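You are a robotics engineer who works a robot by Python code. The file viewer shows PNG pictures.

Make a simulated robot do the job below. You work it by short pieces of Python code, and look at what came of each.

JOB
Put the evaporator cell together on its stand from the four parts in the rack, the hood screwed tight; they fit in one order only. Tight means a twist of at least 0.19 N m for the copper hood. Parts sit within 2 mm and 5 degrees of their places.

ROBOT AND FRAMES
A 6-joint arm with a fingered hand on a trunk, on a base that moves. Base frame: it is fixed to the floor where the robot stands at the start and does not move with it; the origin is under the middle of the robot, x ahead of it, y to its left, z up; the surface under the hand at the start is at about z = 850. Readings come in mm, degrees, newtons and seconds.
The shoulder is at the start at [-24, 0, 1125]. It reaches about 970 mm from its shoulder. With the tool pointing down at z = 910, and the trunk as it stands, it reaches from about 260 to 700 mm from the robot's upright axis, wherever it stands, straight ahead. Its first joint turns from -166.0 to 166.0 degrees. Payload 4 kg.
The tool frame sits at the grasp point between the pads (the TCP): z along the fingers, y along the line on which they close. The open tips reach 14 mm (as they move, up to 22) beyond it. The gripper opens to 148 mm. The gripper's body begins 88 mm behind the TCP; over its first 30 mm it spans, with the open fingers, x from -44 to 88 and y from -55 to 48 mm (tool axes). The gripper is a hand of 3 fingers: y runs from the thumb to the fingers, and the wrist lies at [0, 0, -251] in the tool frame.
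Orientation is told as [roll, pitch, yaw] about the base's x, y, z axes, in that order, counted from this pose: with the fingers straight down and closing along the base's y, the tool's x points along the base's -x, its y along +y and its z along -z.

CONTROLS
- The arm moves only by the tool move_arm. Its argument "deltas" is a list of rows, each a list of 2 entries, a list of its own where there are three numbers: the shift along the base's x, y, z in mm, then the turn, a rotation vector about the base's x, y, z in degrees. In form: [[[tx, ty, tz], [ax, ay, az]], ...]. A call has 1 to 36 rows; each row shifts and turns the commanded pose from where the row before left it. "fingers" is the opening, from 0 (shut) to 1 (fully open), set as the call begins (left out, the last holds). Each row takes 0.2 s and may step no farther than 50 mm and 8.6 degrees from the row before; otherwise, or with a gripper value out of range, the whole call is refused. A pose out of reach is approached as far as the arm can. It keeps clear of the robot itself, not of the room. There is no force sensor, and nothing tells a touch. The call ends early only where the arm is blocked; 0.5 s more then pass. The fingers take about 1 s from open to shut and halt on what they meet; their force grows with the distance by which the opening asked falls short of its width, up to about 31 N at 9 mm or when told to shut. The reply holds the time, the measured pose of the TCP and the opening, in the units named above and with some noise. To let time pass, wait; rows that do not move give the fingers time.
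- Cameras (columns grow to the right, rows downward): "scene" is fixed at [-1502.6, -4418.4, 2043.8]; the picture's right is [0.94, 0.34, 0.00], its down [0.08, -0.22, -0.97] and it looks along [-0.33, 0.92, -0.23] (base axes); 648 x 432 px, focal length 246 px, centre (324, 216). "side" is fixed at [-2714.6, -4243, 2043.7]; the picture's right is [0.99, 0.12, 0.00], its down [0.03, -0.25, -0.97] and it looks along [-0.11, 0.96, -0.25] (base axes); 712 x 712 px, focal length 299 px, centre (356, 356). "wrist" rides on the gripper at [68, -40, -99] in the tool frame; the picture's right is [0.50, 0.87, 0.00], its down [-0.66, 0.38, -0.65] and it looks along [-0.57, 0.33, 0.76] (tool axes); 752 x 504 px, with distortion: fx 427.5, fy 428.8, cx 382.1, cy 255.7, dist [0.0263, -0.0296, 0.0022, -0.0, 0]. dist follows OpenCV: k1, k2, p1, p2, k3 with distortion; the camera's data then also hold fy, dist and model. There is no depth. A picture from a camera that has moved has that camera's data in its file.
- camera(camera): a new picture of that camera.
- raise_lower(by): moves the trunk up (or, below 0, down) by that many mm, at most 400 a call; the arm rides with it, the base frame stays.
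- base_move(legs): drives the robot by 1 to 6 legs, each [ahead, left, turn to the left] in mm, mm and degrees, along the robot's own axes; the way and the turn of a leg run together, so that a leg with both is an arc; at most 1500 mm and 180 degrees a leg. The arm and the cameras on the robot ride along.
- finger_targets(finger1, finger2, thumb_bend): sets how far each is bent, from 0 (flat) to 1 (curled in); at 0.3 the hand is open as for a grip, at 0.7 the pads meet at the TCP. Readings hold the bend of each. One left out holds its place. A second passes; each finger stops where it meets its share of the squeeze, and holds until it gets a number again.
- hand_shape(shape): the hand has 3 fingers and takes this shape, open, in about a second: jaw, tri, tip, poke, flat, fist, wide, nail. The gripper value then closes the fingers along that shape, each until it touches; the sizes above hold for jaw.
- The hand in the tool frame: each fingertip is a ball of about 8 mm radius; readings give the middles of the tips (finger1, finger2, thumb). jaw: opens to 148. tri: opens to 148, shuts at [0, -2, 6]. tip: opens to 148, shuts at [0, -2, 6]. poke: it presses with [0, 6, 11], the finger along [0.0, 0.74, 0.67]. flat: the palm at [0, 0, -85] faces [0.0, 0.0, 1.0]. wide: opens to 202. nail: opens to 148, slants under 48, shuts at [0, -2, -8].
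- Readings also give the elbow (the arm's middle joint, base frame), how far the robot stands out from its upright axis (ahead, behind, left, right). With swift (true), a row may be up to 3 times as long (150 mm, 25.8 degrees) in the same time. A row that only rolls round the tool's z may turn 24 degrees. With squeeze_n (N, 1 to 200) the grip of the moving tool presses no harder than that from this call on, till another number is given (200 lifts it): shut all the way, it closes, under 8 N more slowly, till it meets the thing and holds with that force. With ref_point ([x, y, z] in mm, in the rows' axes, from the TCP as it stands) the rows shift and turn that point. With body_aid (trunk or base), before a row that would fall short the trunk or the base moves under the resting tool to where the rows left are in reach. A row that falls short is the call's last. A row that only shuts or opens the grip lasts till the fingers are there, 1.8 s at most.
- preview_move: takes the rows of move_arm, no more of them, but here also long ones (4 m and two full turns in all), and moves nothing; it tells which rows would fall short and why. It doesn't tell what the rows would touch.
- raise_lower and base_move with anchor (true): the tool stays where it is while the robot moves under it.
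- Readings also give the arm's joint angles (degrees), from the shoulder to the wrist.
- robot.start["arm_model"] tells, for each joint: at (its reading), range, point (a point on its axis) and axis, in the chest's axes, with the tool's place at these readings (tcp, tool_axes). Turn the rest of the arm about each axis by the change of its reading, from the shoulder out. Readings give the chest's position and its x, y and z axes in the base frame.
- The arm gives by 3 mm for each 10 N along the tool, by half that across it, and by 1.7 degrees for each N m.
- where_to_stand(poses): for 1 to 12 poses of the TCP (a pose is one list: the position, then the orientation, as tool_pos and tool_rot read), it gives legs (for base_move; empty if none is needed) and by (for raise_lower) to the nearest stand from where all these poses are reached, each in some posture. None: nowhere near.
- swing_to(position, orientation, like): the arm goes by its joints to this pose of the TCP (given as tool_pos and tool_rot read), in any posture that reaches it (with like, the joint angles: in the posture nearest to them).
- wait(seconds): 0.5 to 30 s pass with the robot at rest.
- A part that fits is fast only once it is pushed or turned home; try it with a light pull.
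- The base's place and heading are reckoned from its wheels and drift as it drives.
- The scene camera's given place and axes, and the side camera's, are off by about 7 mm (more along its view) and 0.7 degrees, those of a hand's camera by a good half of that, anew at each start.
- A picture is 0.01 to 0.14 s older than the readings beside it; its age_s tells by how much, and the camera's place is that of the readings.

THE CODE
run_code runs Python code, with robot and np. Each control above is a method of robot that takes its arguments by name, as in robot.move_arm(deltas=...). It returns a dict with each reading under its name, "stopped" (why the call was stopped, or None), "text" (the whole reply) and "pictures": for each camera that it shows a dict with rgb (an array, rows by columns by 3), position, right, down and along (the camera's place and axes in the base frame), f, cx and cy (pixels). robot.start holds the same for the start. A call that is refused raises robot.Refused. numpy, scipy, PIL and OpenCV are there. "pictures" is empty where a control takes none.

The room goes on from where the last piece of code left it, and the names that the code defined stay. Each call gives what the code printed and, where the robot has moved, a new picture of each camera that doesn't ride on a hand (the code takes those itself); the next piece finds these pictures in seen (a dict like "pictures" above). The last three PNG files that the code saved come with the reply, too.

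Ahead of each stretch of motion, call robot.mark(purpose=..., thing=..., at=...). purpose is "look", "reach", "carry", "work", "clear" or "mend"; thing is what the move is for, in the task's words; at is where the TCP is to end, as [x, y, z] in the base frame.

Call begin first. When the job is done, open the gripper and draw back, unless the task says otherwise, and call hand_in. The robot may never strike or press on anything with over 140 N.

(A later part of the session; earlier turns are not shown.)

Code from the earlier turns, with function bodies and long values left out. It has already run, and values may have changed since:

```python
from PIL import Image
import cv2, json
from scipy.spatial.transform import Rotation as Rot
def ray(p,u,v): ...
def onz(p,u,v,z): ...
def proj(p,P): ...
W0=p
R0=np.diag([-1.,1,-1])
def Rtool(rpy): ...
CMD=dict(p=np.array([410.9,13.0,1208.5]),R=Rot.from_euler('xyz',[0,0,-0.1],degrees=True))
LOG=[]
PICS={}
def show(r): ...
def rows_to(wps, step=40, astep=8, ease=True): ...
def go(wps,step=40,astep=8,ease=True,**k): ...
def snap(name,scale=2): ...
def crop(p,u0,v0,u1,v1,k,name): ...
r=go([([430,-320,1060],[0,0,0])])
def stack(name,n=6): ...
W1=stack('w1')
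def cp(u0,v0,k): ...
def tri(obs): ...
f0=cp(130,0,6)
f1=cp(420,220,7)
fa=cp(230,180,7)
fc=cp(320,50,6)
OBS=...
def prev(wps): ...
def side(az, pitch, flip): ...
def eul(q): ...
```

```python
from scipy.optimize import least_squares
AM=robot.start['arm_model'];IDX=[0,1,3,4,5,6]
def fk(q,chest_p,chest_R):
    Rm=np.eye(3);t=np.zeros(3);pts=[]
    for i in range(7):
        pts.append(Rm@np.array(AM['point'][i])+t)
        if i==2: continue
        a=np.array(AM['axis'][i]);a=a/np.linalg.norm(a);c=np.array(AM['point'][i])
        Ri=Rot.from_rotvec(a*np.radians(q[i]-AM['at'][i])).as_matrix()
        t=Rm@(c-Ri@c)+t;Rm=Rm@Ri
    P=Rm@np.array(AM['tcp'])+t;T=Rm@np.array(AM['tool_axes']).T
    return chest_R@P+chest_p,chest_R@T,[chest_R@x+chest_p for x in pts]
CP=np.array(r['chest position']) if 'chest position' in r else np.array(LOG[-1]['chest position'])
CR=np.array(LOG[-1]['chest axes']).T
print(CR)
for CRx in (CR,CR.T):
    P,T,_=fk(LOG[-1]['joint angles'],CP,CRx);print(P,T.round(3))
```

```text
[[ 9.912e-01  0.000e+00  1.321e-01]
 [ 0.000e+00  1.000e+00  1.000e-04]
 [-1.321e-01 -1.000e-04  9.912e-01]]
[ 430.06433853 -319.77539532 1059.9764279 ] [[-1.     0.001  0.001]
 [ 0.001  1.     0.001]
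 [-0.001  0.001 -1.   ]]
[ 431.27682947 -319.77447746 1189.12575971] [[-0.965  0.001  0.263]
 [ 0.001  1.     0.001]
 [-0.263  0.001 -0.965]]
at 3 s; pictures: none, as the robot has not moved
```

```python
LO=np.array([AM['range'][i][0] for i in IDX]);HI=np.array([AM['range'][i][1] for i in IDX])
def full(q6): q=np.zeros(7);q[IDX]=q6;return q
def ik(P,Q,q0,cp_=None):
    cp_=CP if cp_ is None else cp_
    Tt=Q.as_matrix()@R0
    def f(q6):
        p_,T,_=fk(full(q6),cp_,CR)
        return np.r_[p_-P,300*Rot.from_matrix(T@Tt.T).as_rotvec()]
    s=least_squares(f,np.clip(np.array(q0)[IDX],LO+.1,HI-.1),bounds=(LO,HI))
    return full(s.x),np.linalg.norm(s.fun)
from scipy.spatial.transform import Slerp
def track(wps,q0,cp_,n=5,pr=True):
    q=np.array(q0,float);P,T,_=fk(q,cp_,CR);Q=Rot.from_matrix(T@R0.T);out=[]
    for p_,e in wps:
        Q1=e if isinstance(e,Rot) else Rot.from_euler('xyz',e,degrees=True);worst=0;w5=999
        for f in np.linspace(0,1,n+1)[1:]:
            q,err=ik(P+(np.array(p_)-P)*f,Rot.from_rotvec(f*(Q1*Q.inv()).as_rotvec())*Q,q,cp_);worst=max(worst,err);w5=min(w5,abs(q[5]))
        P=np.array(p_,float);Q=Q1;pts=fk(q,cp_,CR)[2]
        if pr:print(np.round(p_),'q',q[IDX].round(0),'err %.1f'%worst,'min q5 %.0f'%w5,'elbow',pts[3].round(0),'wrist',pts[5].round(0))
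    return q
for b in([40,-180],[50,-100],[30,-250]):
    cpb=CP+np.array([b[0],b[1],0]);print('base',b)
    q=track([([563,-283,1000],[0,0,0]),([626,-283,1055],[0,0,0]),([575,-83,1080],[0,0,0])],robot.start['joint angles'],cpb)
    for az in (30,):
        q2=track([([640,-310,1000],side(az,45,0)),([690,-283,885],side(az,15,0)),([680,-283,1040],side(az,5,0))],q,cpb)
        Qm=side(10,0,0);z=(Qm.as_matrix()@R0)[:,2]
        for sg in(1,-1):
            track([([620,-180,1060],Rot.from_rotvec(z*sg*np.pi/2)*Qm),([575,-83,1060],side(10,-15,1)),([575,-83,1000],side(10,-15,1))],q2,cpb)
```

```text
base [40, -180]
[ 563 -283 1000] q [  11.   28.   88.    2.   57. -102.] err 0.0 min q5 57 elbow [ 260. -220. 1409.] wrist [ 563. -283. 1251.]
[ 626 -283 1055] q [  10.   35.   66.    1.   72. -100.] err 0.0 min q5 60 elbow [ 291. -222. 1378.] wrist [ 626. -283. 1306.]
[ 575  -83 1080] q [-10.  25.  79.  -1.  69. -79.] err 0.0 min q5 68 elbow [ 245. -145. 1421.] wrist [ 575.  -83. 1331.]
[ 640 -310 1000] q [ 26.  30. 100.  75.  40. -24.] err 0.0 min q5 40 elbow [ 252. -274. 1402.] wrist [ 486. -399. 1177.]
[ 690 -283  885] q [ 25.  57.  94. 119.  66. -69.] err 0.0 min q5 43 elbow [ 339. -320. 1256.] wrist [ 480. -404.  950.]
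[ 680 -283 1040] q [ 27.  41. 103. 119.  73. -63.] err 0.0 min q5 68 elbow [ 293. -304. 1346.] wrist [ 464. -408. 1062.]
[ 620 -180 1060] q [  7.  31. 131. 163.  81.   4.] err 0.0 min q5 76 elbow [ 278. -206. 1394.] wrist [ 373. -223. 1060.]
[ 575  -83 1060] q [ -1.  42. 134. 164. 108.  87.] err 39.5 min q5 86 elbow [ 324. -173. 1341.] wrist [ 342. -171.  994.]
[ 575  -83 1000] q [ -2.  52. 129. 164. 114.  85.] err 39.2 min q5 109 elbow [ 358. -170. 1281.] wrist [ 342. -169.  933.]
[ 620 -180 1060] q [   8.   30.  131.  160.   79. -172.] err 18.7 min q5 69 elbow [ 273. -212. 1398.] wrist [ 377. -234. 1067.]
[ 575  -83 1060] q [  -9.   41.  134.   -1. -108.  -91.] err 272.5 min q5 15 elbow [ 320. -135. 1342.] wrist [ 337. -125.  995.]
[ 575  -83 1000] q [  -9.   52.  130.   -2. -114.  -91.] err 0.0 min q5 110 elbow [ 354. -130. 1282.] wrist [ 337. -125.  935.]
base [50, -100]
[ 563 -283 1000] q [  20.   30.   85.    3.   58. -111.] err 0.0 min q5 58 elbow [ 270. -172. 1402.] wrist [ 563. -283. 1251.]
[ 626 -283 1055] q [  18.   36.   63.    2.   73. -108.] err 0.0 min q5 61 elbow [ 301. -177. 1369.] wrist [ 626. -283. 1306.]
[ 575  -83 1080] q [ -2.  22.  84.  -0.  67. -88.] err 0.0 min q5 67 elbow [ 243.  -94. 1432.] wrist [ 575.  -83. 1331.]
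[ 640 -310 1000] q [ 34.  34.  93.  69.  47. -23.] err 0.0 min q5 47 elbow [ 263. -233. 1385.] wrist [ 486. -399. 1177.]
[ 690 -283  885] q [ 33.  60.  87. 110.  68. -62.] err 0.0 min q5 49 elbow [ 332. -285. 1241.] wrist [ 480. -404.  950.]
[ 680 -283 1040] q [ 35.  45.  96. 111.  76. -58.] err 0.0 min q5 70 elbow [ 294. -266. 1330.] wrist [ 464. -408. 1062.]
[ 620 -180 1060] q [ 19.  32. 130. 150.  82.   8.] err 0.0 min q5 79 elbow [ 280. -176. 1392.] wrist [ 373. -223. 1060.]
[ 575  -83 1060] q [  5.  41. 137. 164. 110.  89.] err 3.1 min q5 87 elbow [ 332. -124. 1343.] wrist [ 337. -129.  995.]
[ 575  -83 1000] q [  5.  52. 132. 164. 115.  88.] err 3.9 min q5 112 elbow [ 365. -126. 1285.] wrist [ 338. -127.  938.]
[ 620 -180 1060] q [  20.   32.  130.  150.   81. -172.] err 1.5 min q5 71 elbow [ 280. -176. 1392.] wrist [ 374. -224. 1061.]
[ 575  -83 1060] q [   5.   41.  137.  -15. -110.  -91.] err 268.1 min q5 28 elbow [ 332. -121. 1343.] wrist [ 337. -125.  995.]
[ 575  -83 1000] q [   5.   51.  132.  -15. -115.  -92.] err 3.7 min q5 112 elbow [ 365. -124. 1285.] wrist [ 338. -126.  938.]
base [30, -250]
[ 563 -283 1000] q [  4.  28.  88.   1.  57. -94.] err 0.0 min q5 57 elbow [ 254. -262. 1408.] wrist [ 563. -283. 1251.]
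[ 626 -283 1055] q [  3.  35.  65.   0.  72. -93.] err 0.0 min q5 60 elbow [ 286. -263. 1376.] wrist [ 626. -283. 1306.]
[ 575  -83 1080] q [-17.  29.  72.  -2.  72. -72.] err 0.0 min q5 71 elbow [ 251. -185. 1403.] wrist [ 575.  -83. 1331.]
[ 640 -310 1000] q [ 18.  28. 103.  80.  34. -24.] err 0.0 min q5 34 elbow [ 243. -312. 1410.] wrist [ 486. -399. 1177.]
[ 690 -283  885] q [ 17.  55.  98. 127.  64. -73.] err 0.0 min q5 37 elbow [ 341. -348. 1264.] wrist [ 480. -404.  950.]
[ 680 -283 1040] q [ 19.  39. 107. 127.  70. -68.] err 0.0 min q5 66 elbow [ 291. -336. 1355.] wrist [ 464. -408. 1062.]
[ 620 -180 1060] q [  1.  31. 129. 164.  79.   3.] err 27.4 min q5 74 elbow [ 270. -253. 1392.] wrist [ 378. -255. 1062.]
[ 575  -83 1060] q [ -7.  42. 130. 164. 105.  86.] err 70.2 min q5 84 elbow [ 315. -216. 1337.] wrist [ 353. -206.  992.]
[ 575  -83 1000] q [ -7.  53. 125. 164. 110.  84.] err 69.9 min q5 106 elbow [ 347. -210. 1279.] wrist [ 352. -204.  931.]
[ 620 -180 1060] q [   1.   30.  129.  164.   76. -172.] err 35.9 min q5 67 elbow [ 266. -253. 1397.] wrist [ 382. -255. 1070.]
[ 575  -83 1060] q [ -20.   42.  130.    9. -104.  -93.] err 275.0 min q5 4 elbow [ 300. -154. 1340.] wrist [ 337. -125.  995.]
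[ 575  -83 1000] q [ -19.   52.  125.    9. -110.  -92.] err 0.0 min q5 106 elbow [ 331. -143. 1282.] wrist [ 337. -125.  935.]
at 3 s; pictures: none, as the robot has not moved
```

```python
robot.mark(purpose='reach',thing='heater (white wound tube)',at=[562,-283,915])
r=go([([562,-283,995],[0,0,-15])],fingers=0.45)
W2=stack('w2')
Image.fromarray(W2['rgb']).resize((1504,1008),Image.LANCZOS).save('a.png')
```

```text
t 4.2 pos [562.0, -283.5, 995.3] rot [0.0, 0.2, -14.9] w 74.3 stop None | cmd [ 562. -283.  995.] [  0.   0. -15.]
   tips [[36.7, 22.0, 6.1], [-37.2, 22.2, 6.1], [0.3, -48.2, 6.0]] q [26.6, 44.2, 0.0, 59.4, 3.8, 69.7, -102.9] base [4.5, 1.5, -0.1]
pos sd [0. 0. 0.] dir sd [0. 0. 0.]
[ 487.  -305.  1094.7] taken
at 4 s; pictures: scene, side, a.png
```

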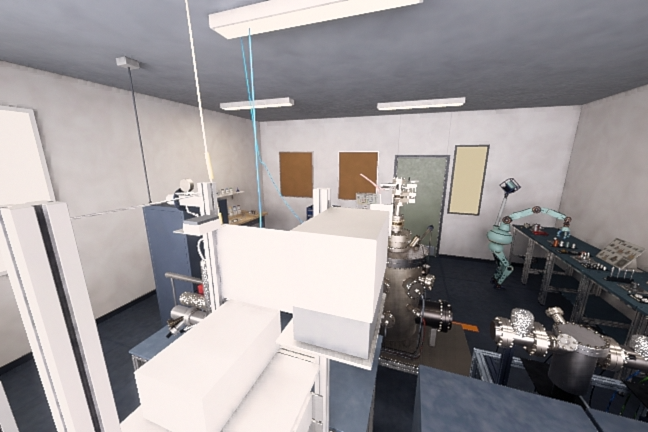

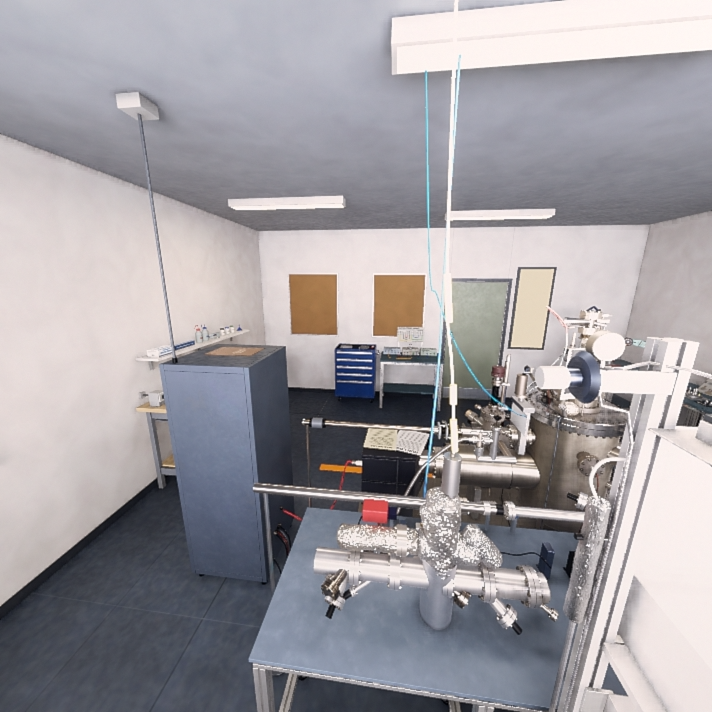

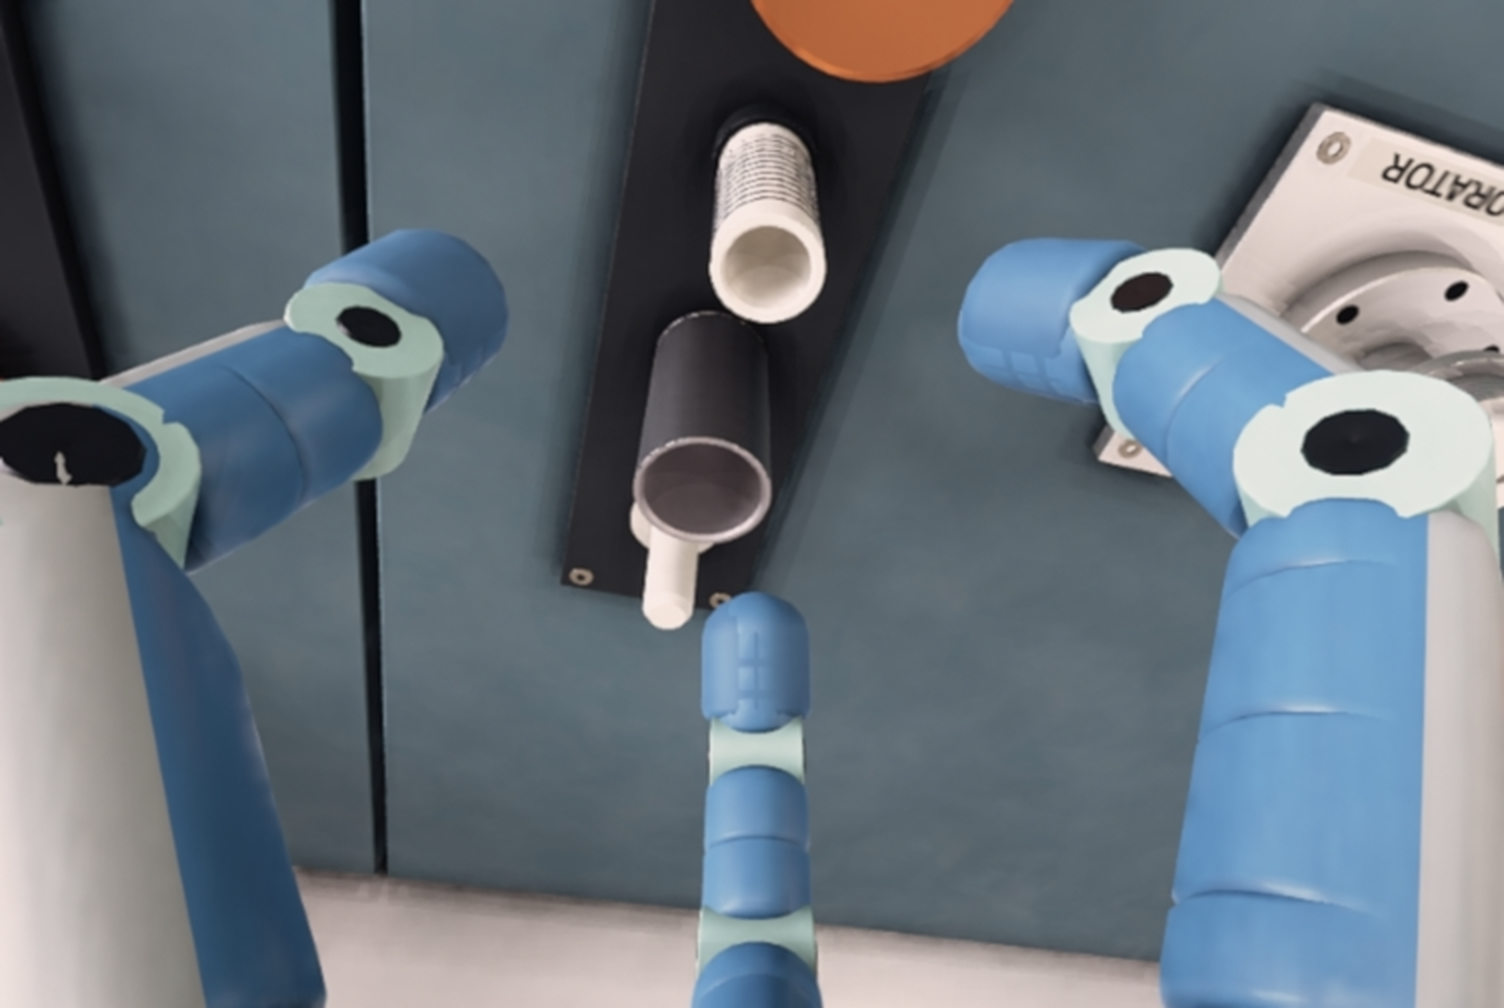

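```python
def crop(p,u0,v0,u1,v1,k,name,gamma=1):
    a=(255*(p['rgb'][v0:v1,u0:u1]/255.)**gamma).astype(np.uint8)
    Image.fromarray(a).resize(((u1-u0)*k,(v1-v0)*k),Image.BICUBIC).save(name+'.png')
crop(W2,330,30,440,170,9,'a',0.6)
crop(W2,270,145,410,325,7,'b')
crop(W2,535,40,752,250,6,'c')
def intool(p):
    r=p['r'];T=Rtool(r['tool_rot']);q=dict(p)
    q['position']=T.T@(p['position']-np.array(r['tool_pos']))
    for k in('right','down','along'): q[k]=T.T@p[k]
    return q
W0['r']=robot.start
for n in('w0','w1','w2'):
    q=intool(PICS[n]);print(q['position'].round(2),q['right'].round(4),q['down'].round(4),q['along'].round(4))
    print(proj(q,PICS[n]['r']['fingertips']).round(1)*2)
def onplane(p,u,v,n,d):
    o,dd=ray(p,u,v);return o+dd*(d-o@n)/(dd@n)
for n,pts in(('w1',[(1375,208),(1437,438)]),('w2',[(1141,292),(1355,441)])):
    q=intool(PICS[n]);rad=np.array([np.cos(np.pi/6),np.sin(np.pi/6),0]);nn=np.array([.5,-np.cos(np.pi/6),0])
    for u,v in pts:
        X=onplane(q,u/2,v/2,nn,10);print(n,'r',(X@rad).round(1),'z',X[2].round(1))
```

```text
[ 66.93 -40.02 -97.6 ] [ 4.997e-01  8.662e-01 -1.000e-04] [-0.6551  0.3778 -0.6542] [-0.5666  0.327   0.7563]
[[1360.4  177.8]
 [ 770.4  758.4]
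 [ 179.   180. ]]
[ 67.03 -40.65 -97.57] [0.5032 0.8641 0.0011] [-0.6528  0.3811 -0.6546] [-0.5661  0.3288  0.7559]
[[1362.4  183.4]
 [ 770.2  759. ]
 [ 183.4  180. ]]
[ 67.3  -40.06 -99.17] [0.5007 0.8657 0.0016] [-0.6517  0.3783 -0.6573] [-0.5697  0.328   0.7536]
[[1046.6  322.6]
 [ 773.6  632.6]
 [ 462.2  297.8]]
w1 r 73.9 z -13.4
w1 r 62.9 z -44.5
w2 r 52.1 z -12.6
w2 r 58.5 z -44.1
at 4 s; pictures: a.png, b.png, c.png
```

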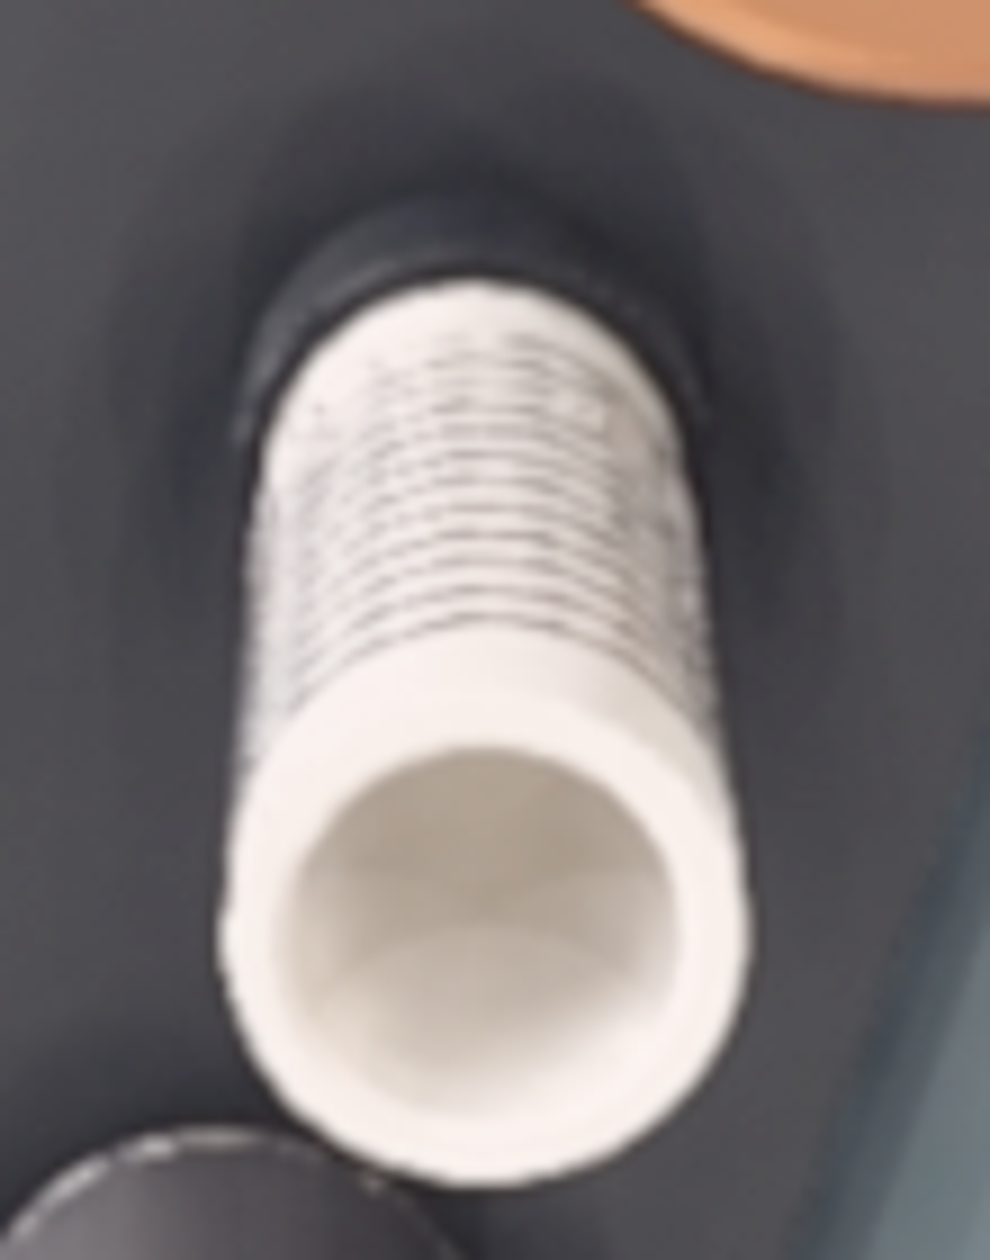

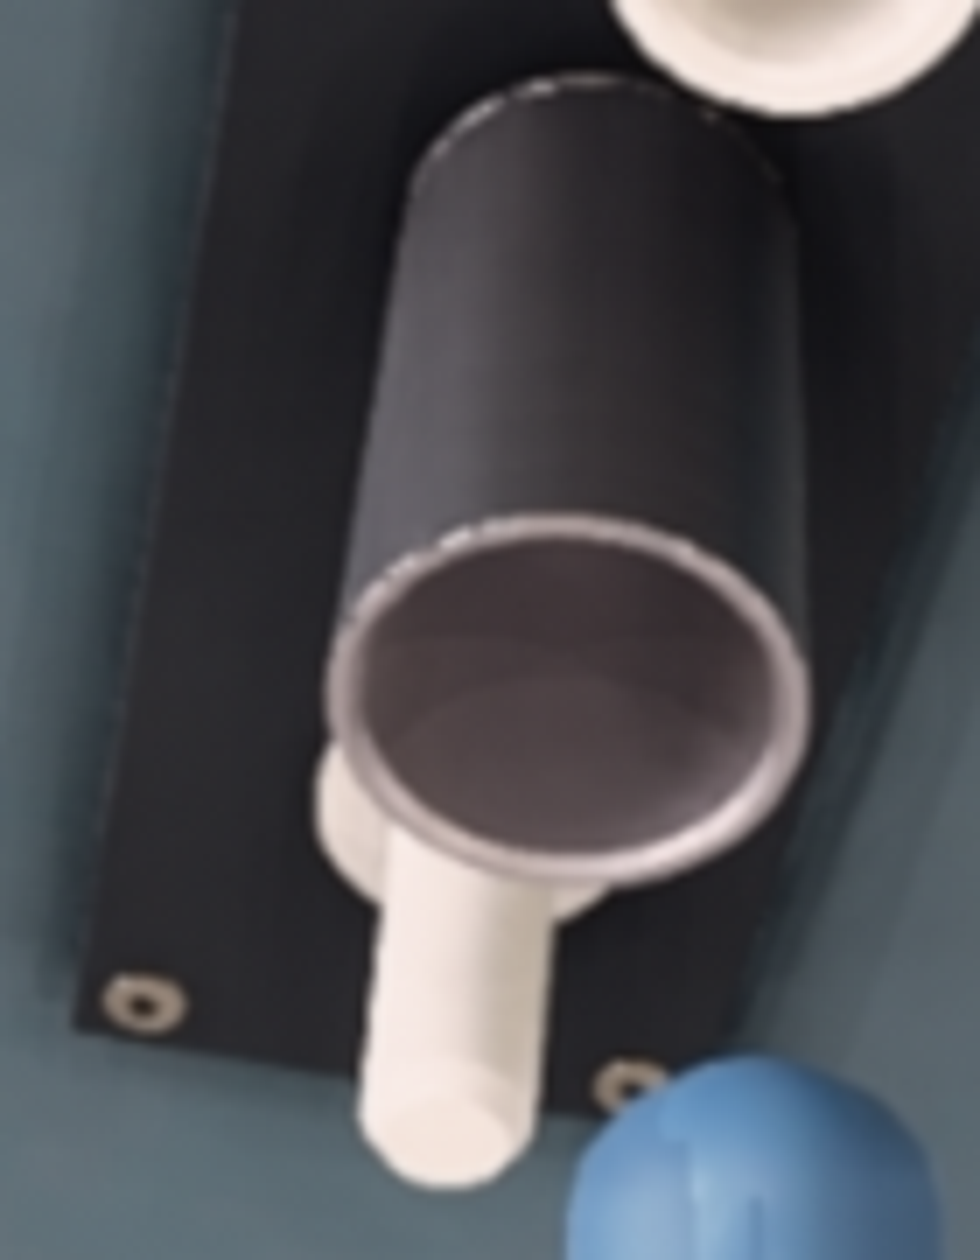

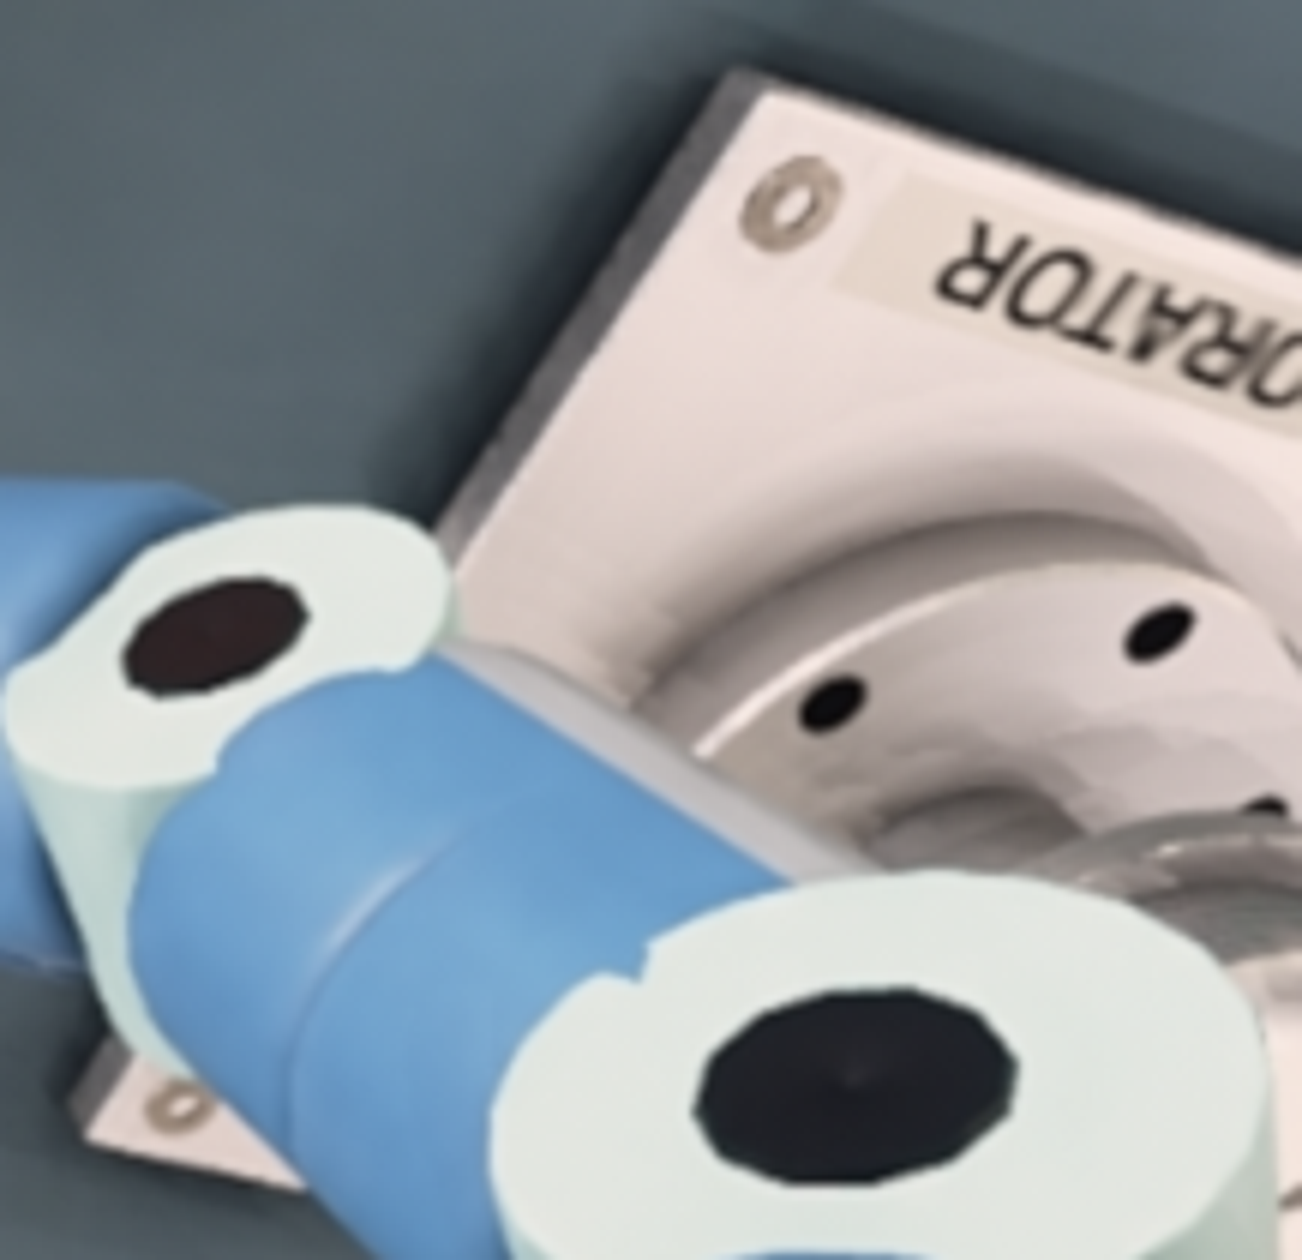

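```python
for i in range(5):
    r=robot.wait(seconds=0.5);c=robot.camera(camera='wrist')['pictures']['wrist']
    P,T,_=fk(r['joint angles'],np.array(r['chest position']),np.array(r['chest axes']).T)
    print(r['time'],r['tool_pos'],r['tool_rot'],r['grip_width'],r['joint angles'],r['chest position'],'fk',P.round(1),'cam',c['position'],c['along'],np.abs(c['rgb'].astype(float)-W2['rgb']).mean().round(2))
```

```text
4.8 [561.6, -283.8, 995.4] [0.1, 0.1, -14.8] 62.4 [26.7, 44.1, 0.0, 59.7, 3.8, 69.5, -103.0] [-54.1, 0.7, 1129.1] fk [ 561.9 -282.7  994.9] cam [ 486.6 -305.3 1094.6] [ 0.6333  0.1717 -0.7547] 11.92
5.3 [561.6, -283.8, 995.4] [0.1, 0.1, -14.8] 65.9 [26.7, 44.1, 0.0, 59.7, 3.8, 69.5, -103.0] [-54.1, 0.7, 1129.1] fk [ 561.9 -282.7  994.9] cam [ 486.6 -305.3 1094.6] [ 0.6332  0.1718 -0.7547] 11.92
5.8 [561.6, -283.8, 995.4] [0.1, 0.1, -14.8] 65.9 [26.7, 44.1, 0.0, 59.7, 3.8, 69.5, -103.0] [-54.1, 0.7, 1129.1] fk [ 561.9 -282.7  994.9] cam [ 486.6 -305.4 1094.5] [ 0.6332  0.1718 -0.7547] 10.03
6.3 [561.6, -283.8, 995.4] [0.1, 0.1, -14.8] 65.9 [26.7, 44.1, 0.0, 59.7, 3.8, 69.5, -103.0] [-54.1, 0.7, 1129.1] fk [ 561.9 -282.7  994.9] cam [ 486.6 -305.4 1094.5] [ 0.6332  0.1717 -0.7547] 11.16
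6.8 [561.6, -283.8, 995.4] [0.1, 0.1, -14.8] 65.9 [26.7, 44.1, 0.0, 59.7, 3.8, 69.5, -103.0] [-54.1, 0.7, 1129.1] fk [ 561.9 -282.7  994.9] cam [ 486.6 -305.4 1094.5] [ 0.6332  0.1718 -0.7547] 10.42
at 7 s; pictures: scene, side
```

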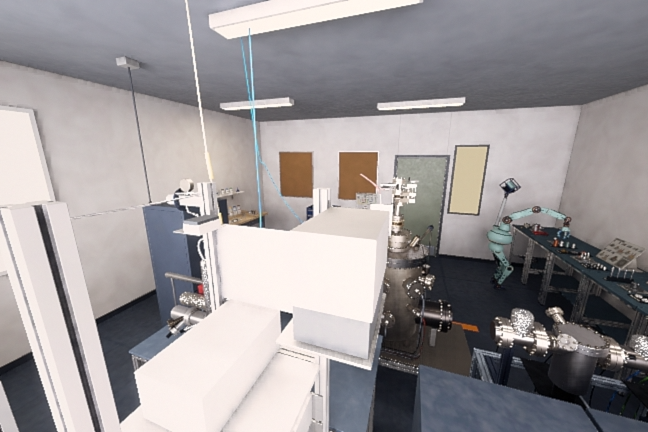

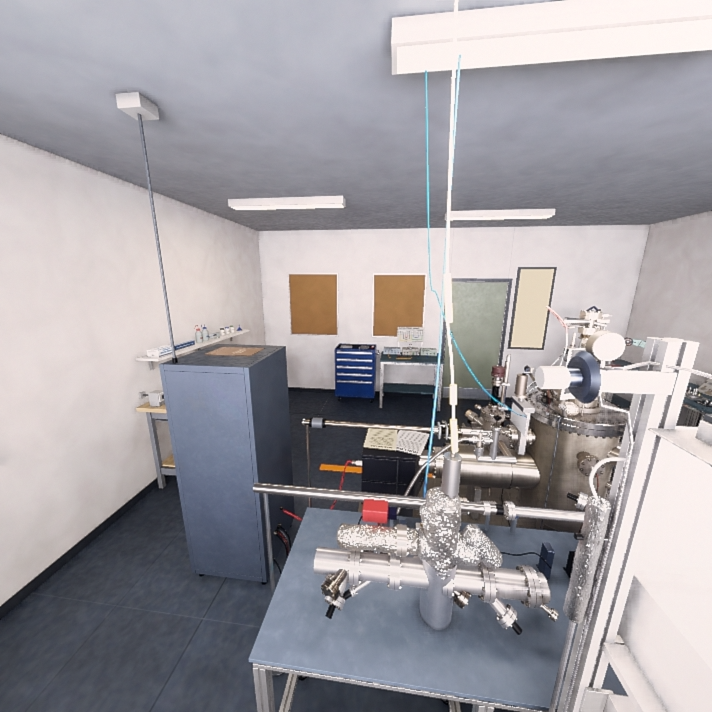

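```python
LOG.append(r)
W3=stack('w3')
crop(W3,535,40,752,250,6,'c')
crop(W3,270,145,410,325,7,'b')
Image.fromarray(W3['rgb']).resize((1504,1008),Image.LANCZOS).save('a.png')
print(W3['r']['fingertips'],W3['r']['bend'])
```

```text
pos sd [0. 0. 0.] dir sd [0. 0. 0.]
[ 486.6 -305.4 1094.5] taken
[[34.4, 20.1, 5.8], [-34.6, 19.9, 6.2], [-0.5, -41.4, 5.8]] [0.52, 0.52, 0.52]
at 7 s; pictures: c.png, b.png, a.png
```

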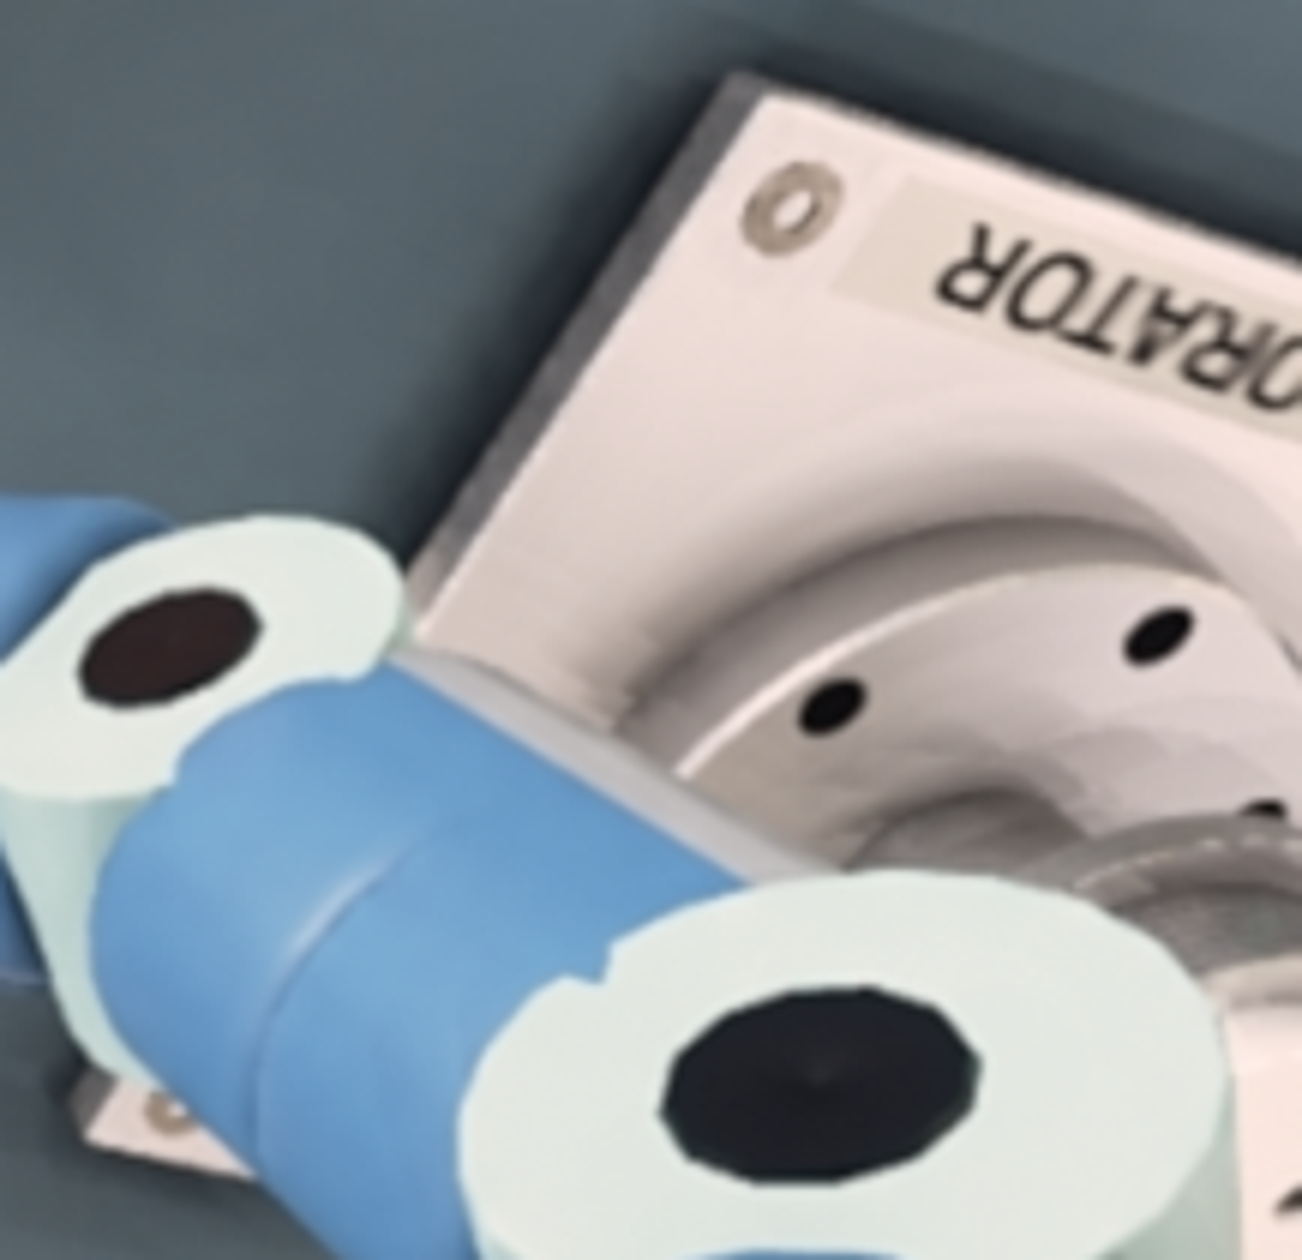

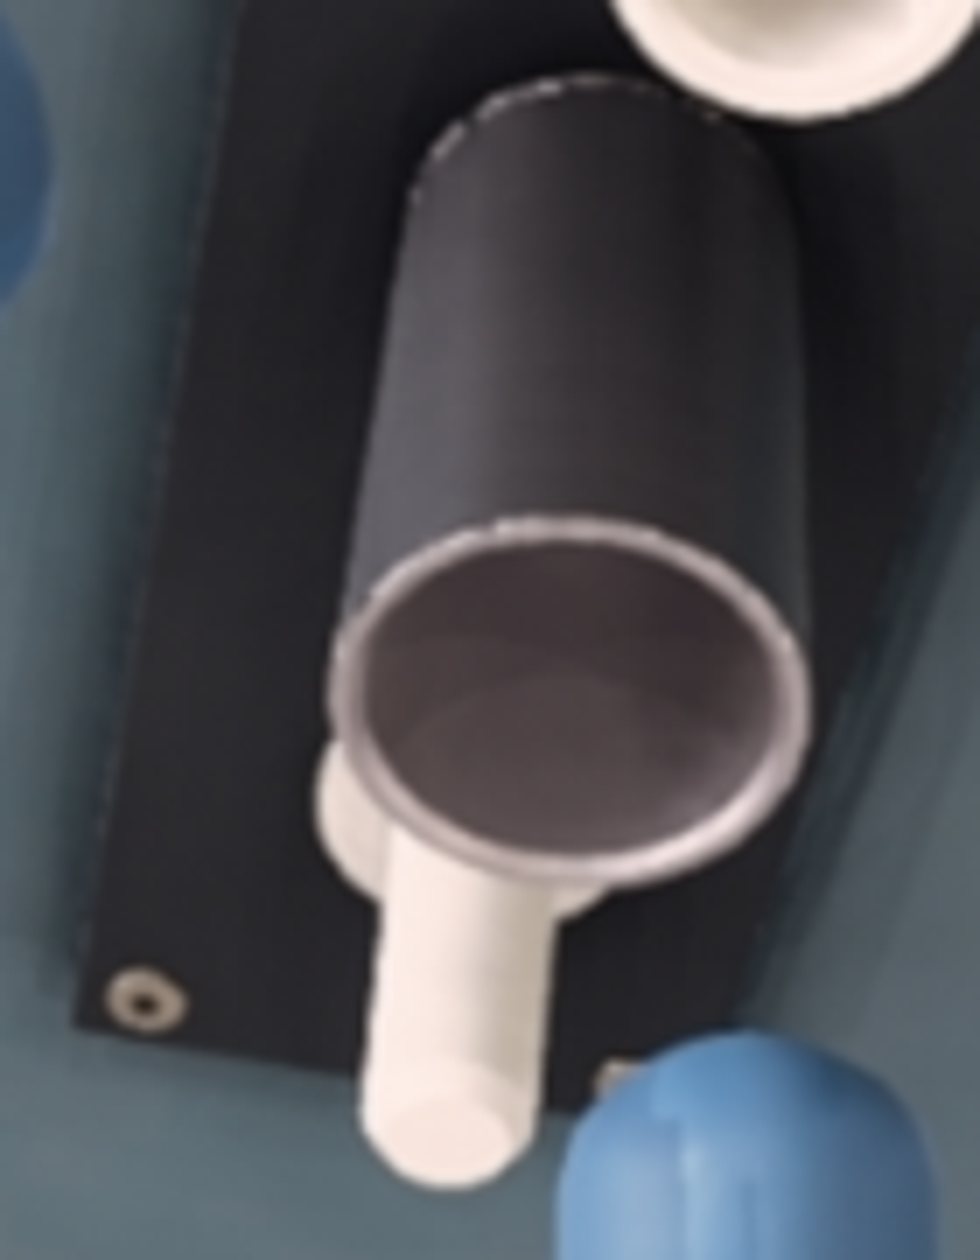

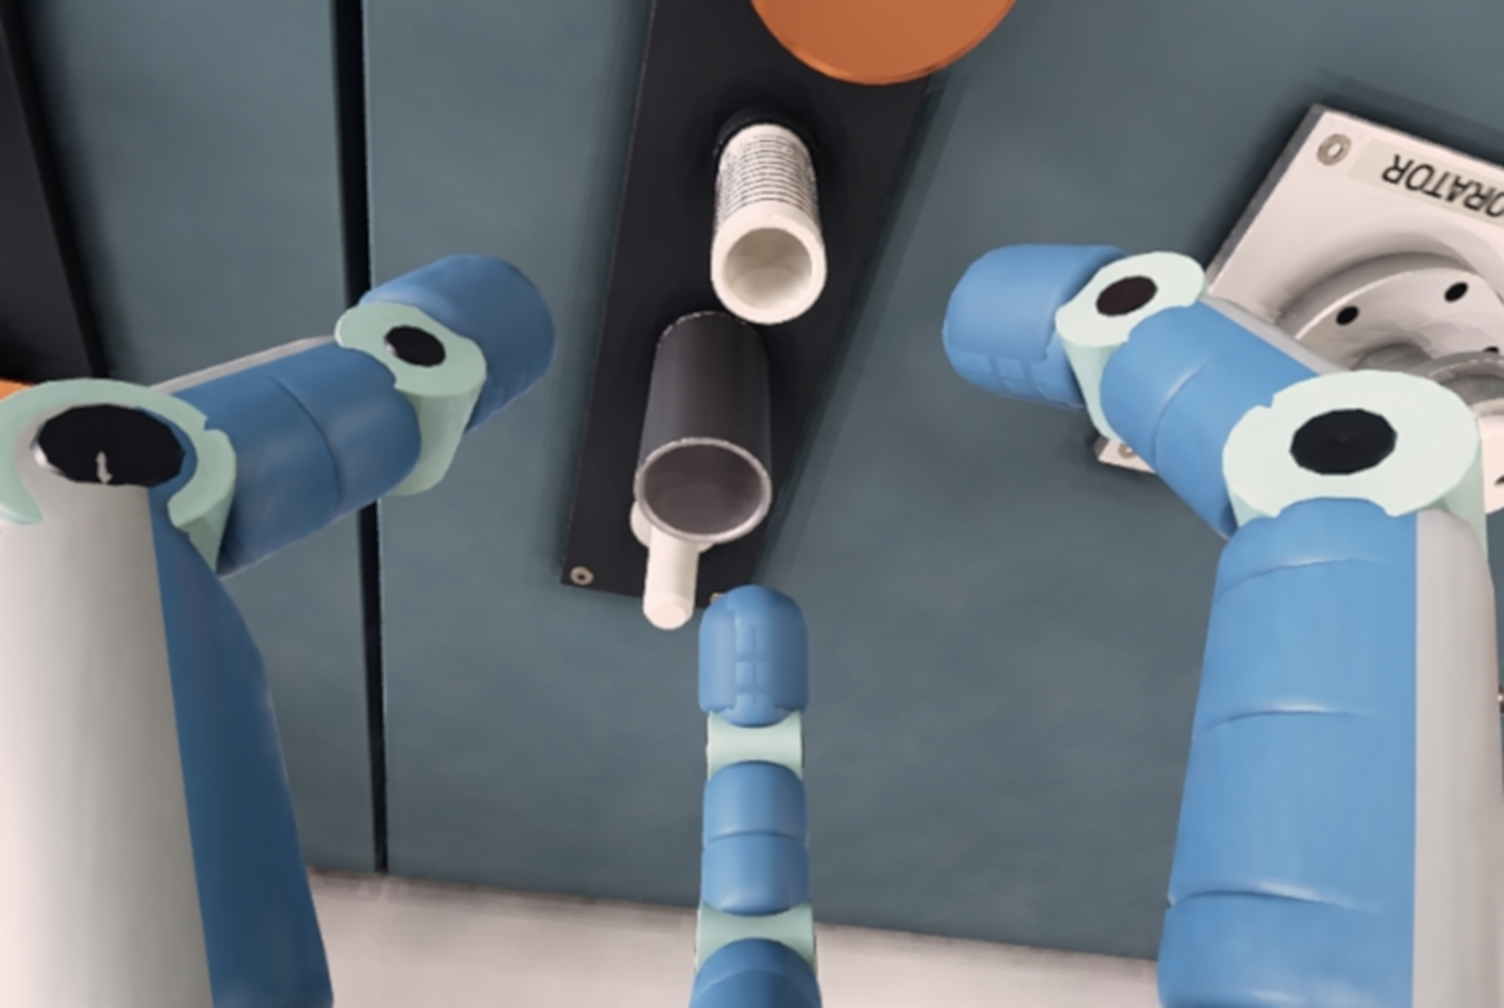

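```python
from scipy.ndimage import map_coordinates,gaussian_filter
def gray(p,ch=None):
    a=p['rgb'].astype(float)
    return a.mean(2) if ch is None else a@np.array(ch,float)
def edges(p,pts,nrm,sign,w=2.5,ch=None,thr=6):
    g=gray(p,ch);s=np.arange(-w-1,w+1.001,.1);out=[]
    for (u,v),n in zip(pts,nrm):
        if not(3<u<748 and 3<v<500): continue
        t=np.array([-n[1],n[0]])
        pr=np.mean([map_coordinates(g,[v+s*n[1]+k*t[1],u+s*n[0]+k*t[0]],order=3,mode='nearest',prefilter=False) for k in(-.7,0,.7)],0)
        d=np.gradient(pr,.1);d=np.abs(d) if sign==0 else d*sign
        i=10+np.argmax(d[10:-10])
        if d[i]<thr or i in(10,len(s)-11): continue
        ww=np.clip(d[i-10:i+11]-.6*d[i],0,None);si=(ww*s[i-10:i+11]).sum()/ww.sum()
        out.append((u+si*n[0],v+si*n[1]))
    return np.array(out).reshape(-1,2)
def ell_edges(p,c,a,b,ang,sign,rng=(0,360),n=48,w=2.5,**k):
    t=np.radians(np.linspace(*rng,n,endpoint=False));A=Rot.from_euler('z',ang,degrees=True).as_matrix()[:2,:2]
    pts=np.stack([a*np.cos(t),b*np.sin(t)],1)@A.T+c;nr=np.stack([np.cos(t)/a,np.sin(t)/b],1)@A.T;nr/=np.linalg.norm(nr,axis=1)[:,None]
    return edges(p,pts,nr,sign,w,**k)
def blob(p,uv,rad,sign=-1):
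    g=gray(p)*sign;u,v=uv
    for it in range(5):
        yy,xx=np.mgrid[int(v)-12:int(v)+13,int(u)-12:int(u)+13];yy=yy.clip(0,503);xx=xx.clip(0,751);d=np.hypot(xx-u,yy-v);G=g[yy,xx]
        bg=np.median(G[(d>rad)&(d<rad+1.5)]);w=np.clip(G-bg,0,None)*(d<=rad);w=np.clip(w-.25*w.max(),0,None)
        u,v=(w*xx).sum()/w.sum(),(w*yy).sum()/w.sum()
    return np.array([u,v])
f3=cp(535,40,6);f3b=cp(270,145,7)
PT={}
PT['w0']={'s1':f0(352,163),'s2':f0(969,497),'s4':f0(211,716),'s3':f0(766,971),'h240':f0(435,485),'h180':f0(612,484),'h120':f0(731,635),'h60':f0(678,776),'p1':f0(437,737),'p2':f0(513,773)}
PT['w1']={'s1':f1(613,184),'s2':f1(1179,462),'s4':f1(157,647),'h240':f1(603,498),'h180':f1(818,496),'h120':f1(879,621),'h300':f1(467,623),'p1':f1(730,887),'p2':f1(798,915),'r1':fc(354,187),'r2':fc(753,421),'r4':fa(117,973),'r3':fa(462,1087)}
PT['w3']={'s1':f3(792,208),'h240':f3(1158,636),'h300':f3(832,706),'r4':f3b(145,1001)}
for k in PT:
    for n in PT[k]:
        if n[0] in'hp':
            b=blob(PICS[k],PT[k][n],(7.5 if k=='w3' else 4.5) if n[0]=='h' else 3)
            print(k,n,(b-PT[k][n]).round(2),end='; ');PT[k][n]=b
CI={'w0':{},'w1':{},'w3':{}}
CI['w1']['heat_o']=ell_edges(W1,fa(750,607),16.7,13.6,0,-1,(10,185))
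CI['w1']['heat_i']=ell_edges(W1,fa(750,605),12.5,9,0,1,(180,360),w=1.5)
CI['w1']['sh_o']=ell_edges(W1,fa(514,948),21.3,14.6,6,-1,(200,360),w=1.2)
CI['w1']['sh_i']=ell_edges(W1,fa(514,946),19,12.3,6,1,w=1.2)
CI['w1']['hood_o']=ell_edges(W1,fc(380,985),38,31,0,-1,(10,125),ch=[1,0,0])
CI['w1']['hood_i']=ell_edges(W1,fc(380,997),12.3,10.2,0,1,w=1.5)
CI['w3']['heat_o']=ell_edges(W3,(383.6,134.6),29,27.3,0,-1,(-10,190))
CI['w3']['heat_i']=ell_edges(W3,(383.2,134),22.3,21,0,1,(190,350),w=2)
CI['w3']['sh_o']=ell_edges(W3,f3b(570,702),34.5,26.5,3,-1,(200,400),w=1.2)
CI['w3']['sh_i']=ell_edges(W3,f3b(570,697),30,22.7,3,1,w=1.5)
CI['w3']['hood_o']=ell_edges(W3,(441,-36),76,78,0,-1,(35,145),w=4,ch=[1,0,0])
CI['w0']['cer']=ell_edges(W0,f0(478,747),18.5,16,45,-1,w=2)
CI['w1']['cer']=ell_edges(W1,f1(762,885),18,13.2,0,-1,w=2)
def draw(p,pts,box,k,name,gamma=1):
    u0,v0,u1,v1=box
    a=(255*(p['rgb'][v0:v1,u0:u1]/255.)**gamma).astype(np.uint8)
    a=np.ascontiguousarray(np.array(Image.fromarray(a).resize(((u1-u0)*k,(v1-v0)*k),Image.BICUBIC)))
    for j,P in enumerate(pts):
        for u,v in np.atleast_2d(P): cv2.circle(a,(int(round((u-u0+.5)*k-.5)),int(round((v-v0+.5)*k-.5))),2,[(255,0,0),(0,200,0),(0,0,255),(255,0,255)][j%4],-1)
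    Image.fromarray(a).save(name+'.png')
draw(W1,list(CI['w1'].values()),(260,170,570,370),5,'a');draw(W3,list(CI['w3'].values()),(300,0,520,290),4,'b');draw(W0,list(CI['w0'].values()),(170,80,260,160),8,'c')
```

```text
w0 h240 [-0.03  0.09]; w0 h180 [-0.02  0.2 ]; w0 h120 [-0.03  0.14]; w0 h60 [-0.13 -0.06]; w0 p1 [ 0.04 -0.08]; w0 p2 [0.11 0.03]; w1 h240 [0.28 0.14]; w1 h180 [-0.02  0.17]; w1 h120 [-0.02  0.12]; w1 h300 [0.3 0.1]; w1 p1 [-0.09  0.04]; w1 p2 [-0.    0.06]; w3 h240 [-0.01 -0.08]; w3 h300 [-0.1   0.08];
at 7 s; pictures: a.png, b.png, c.png
```

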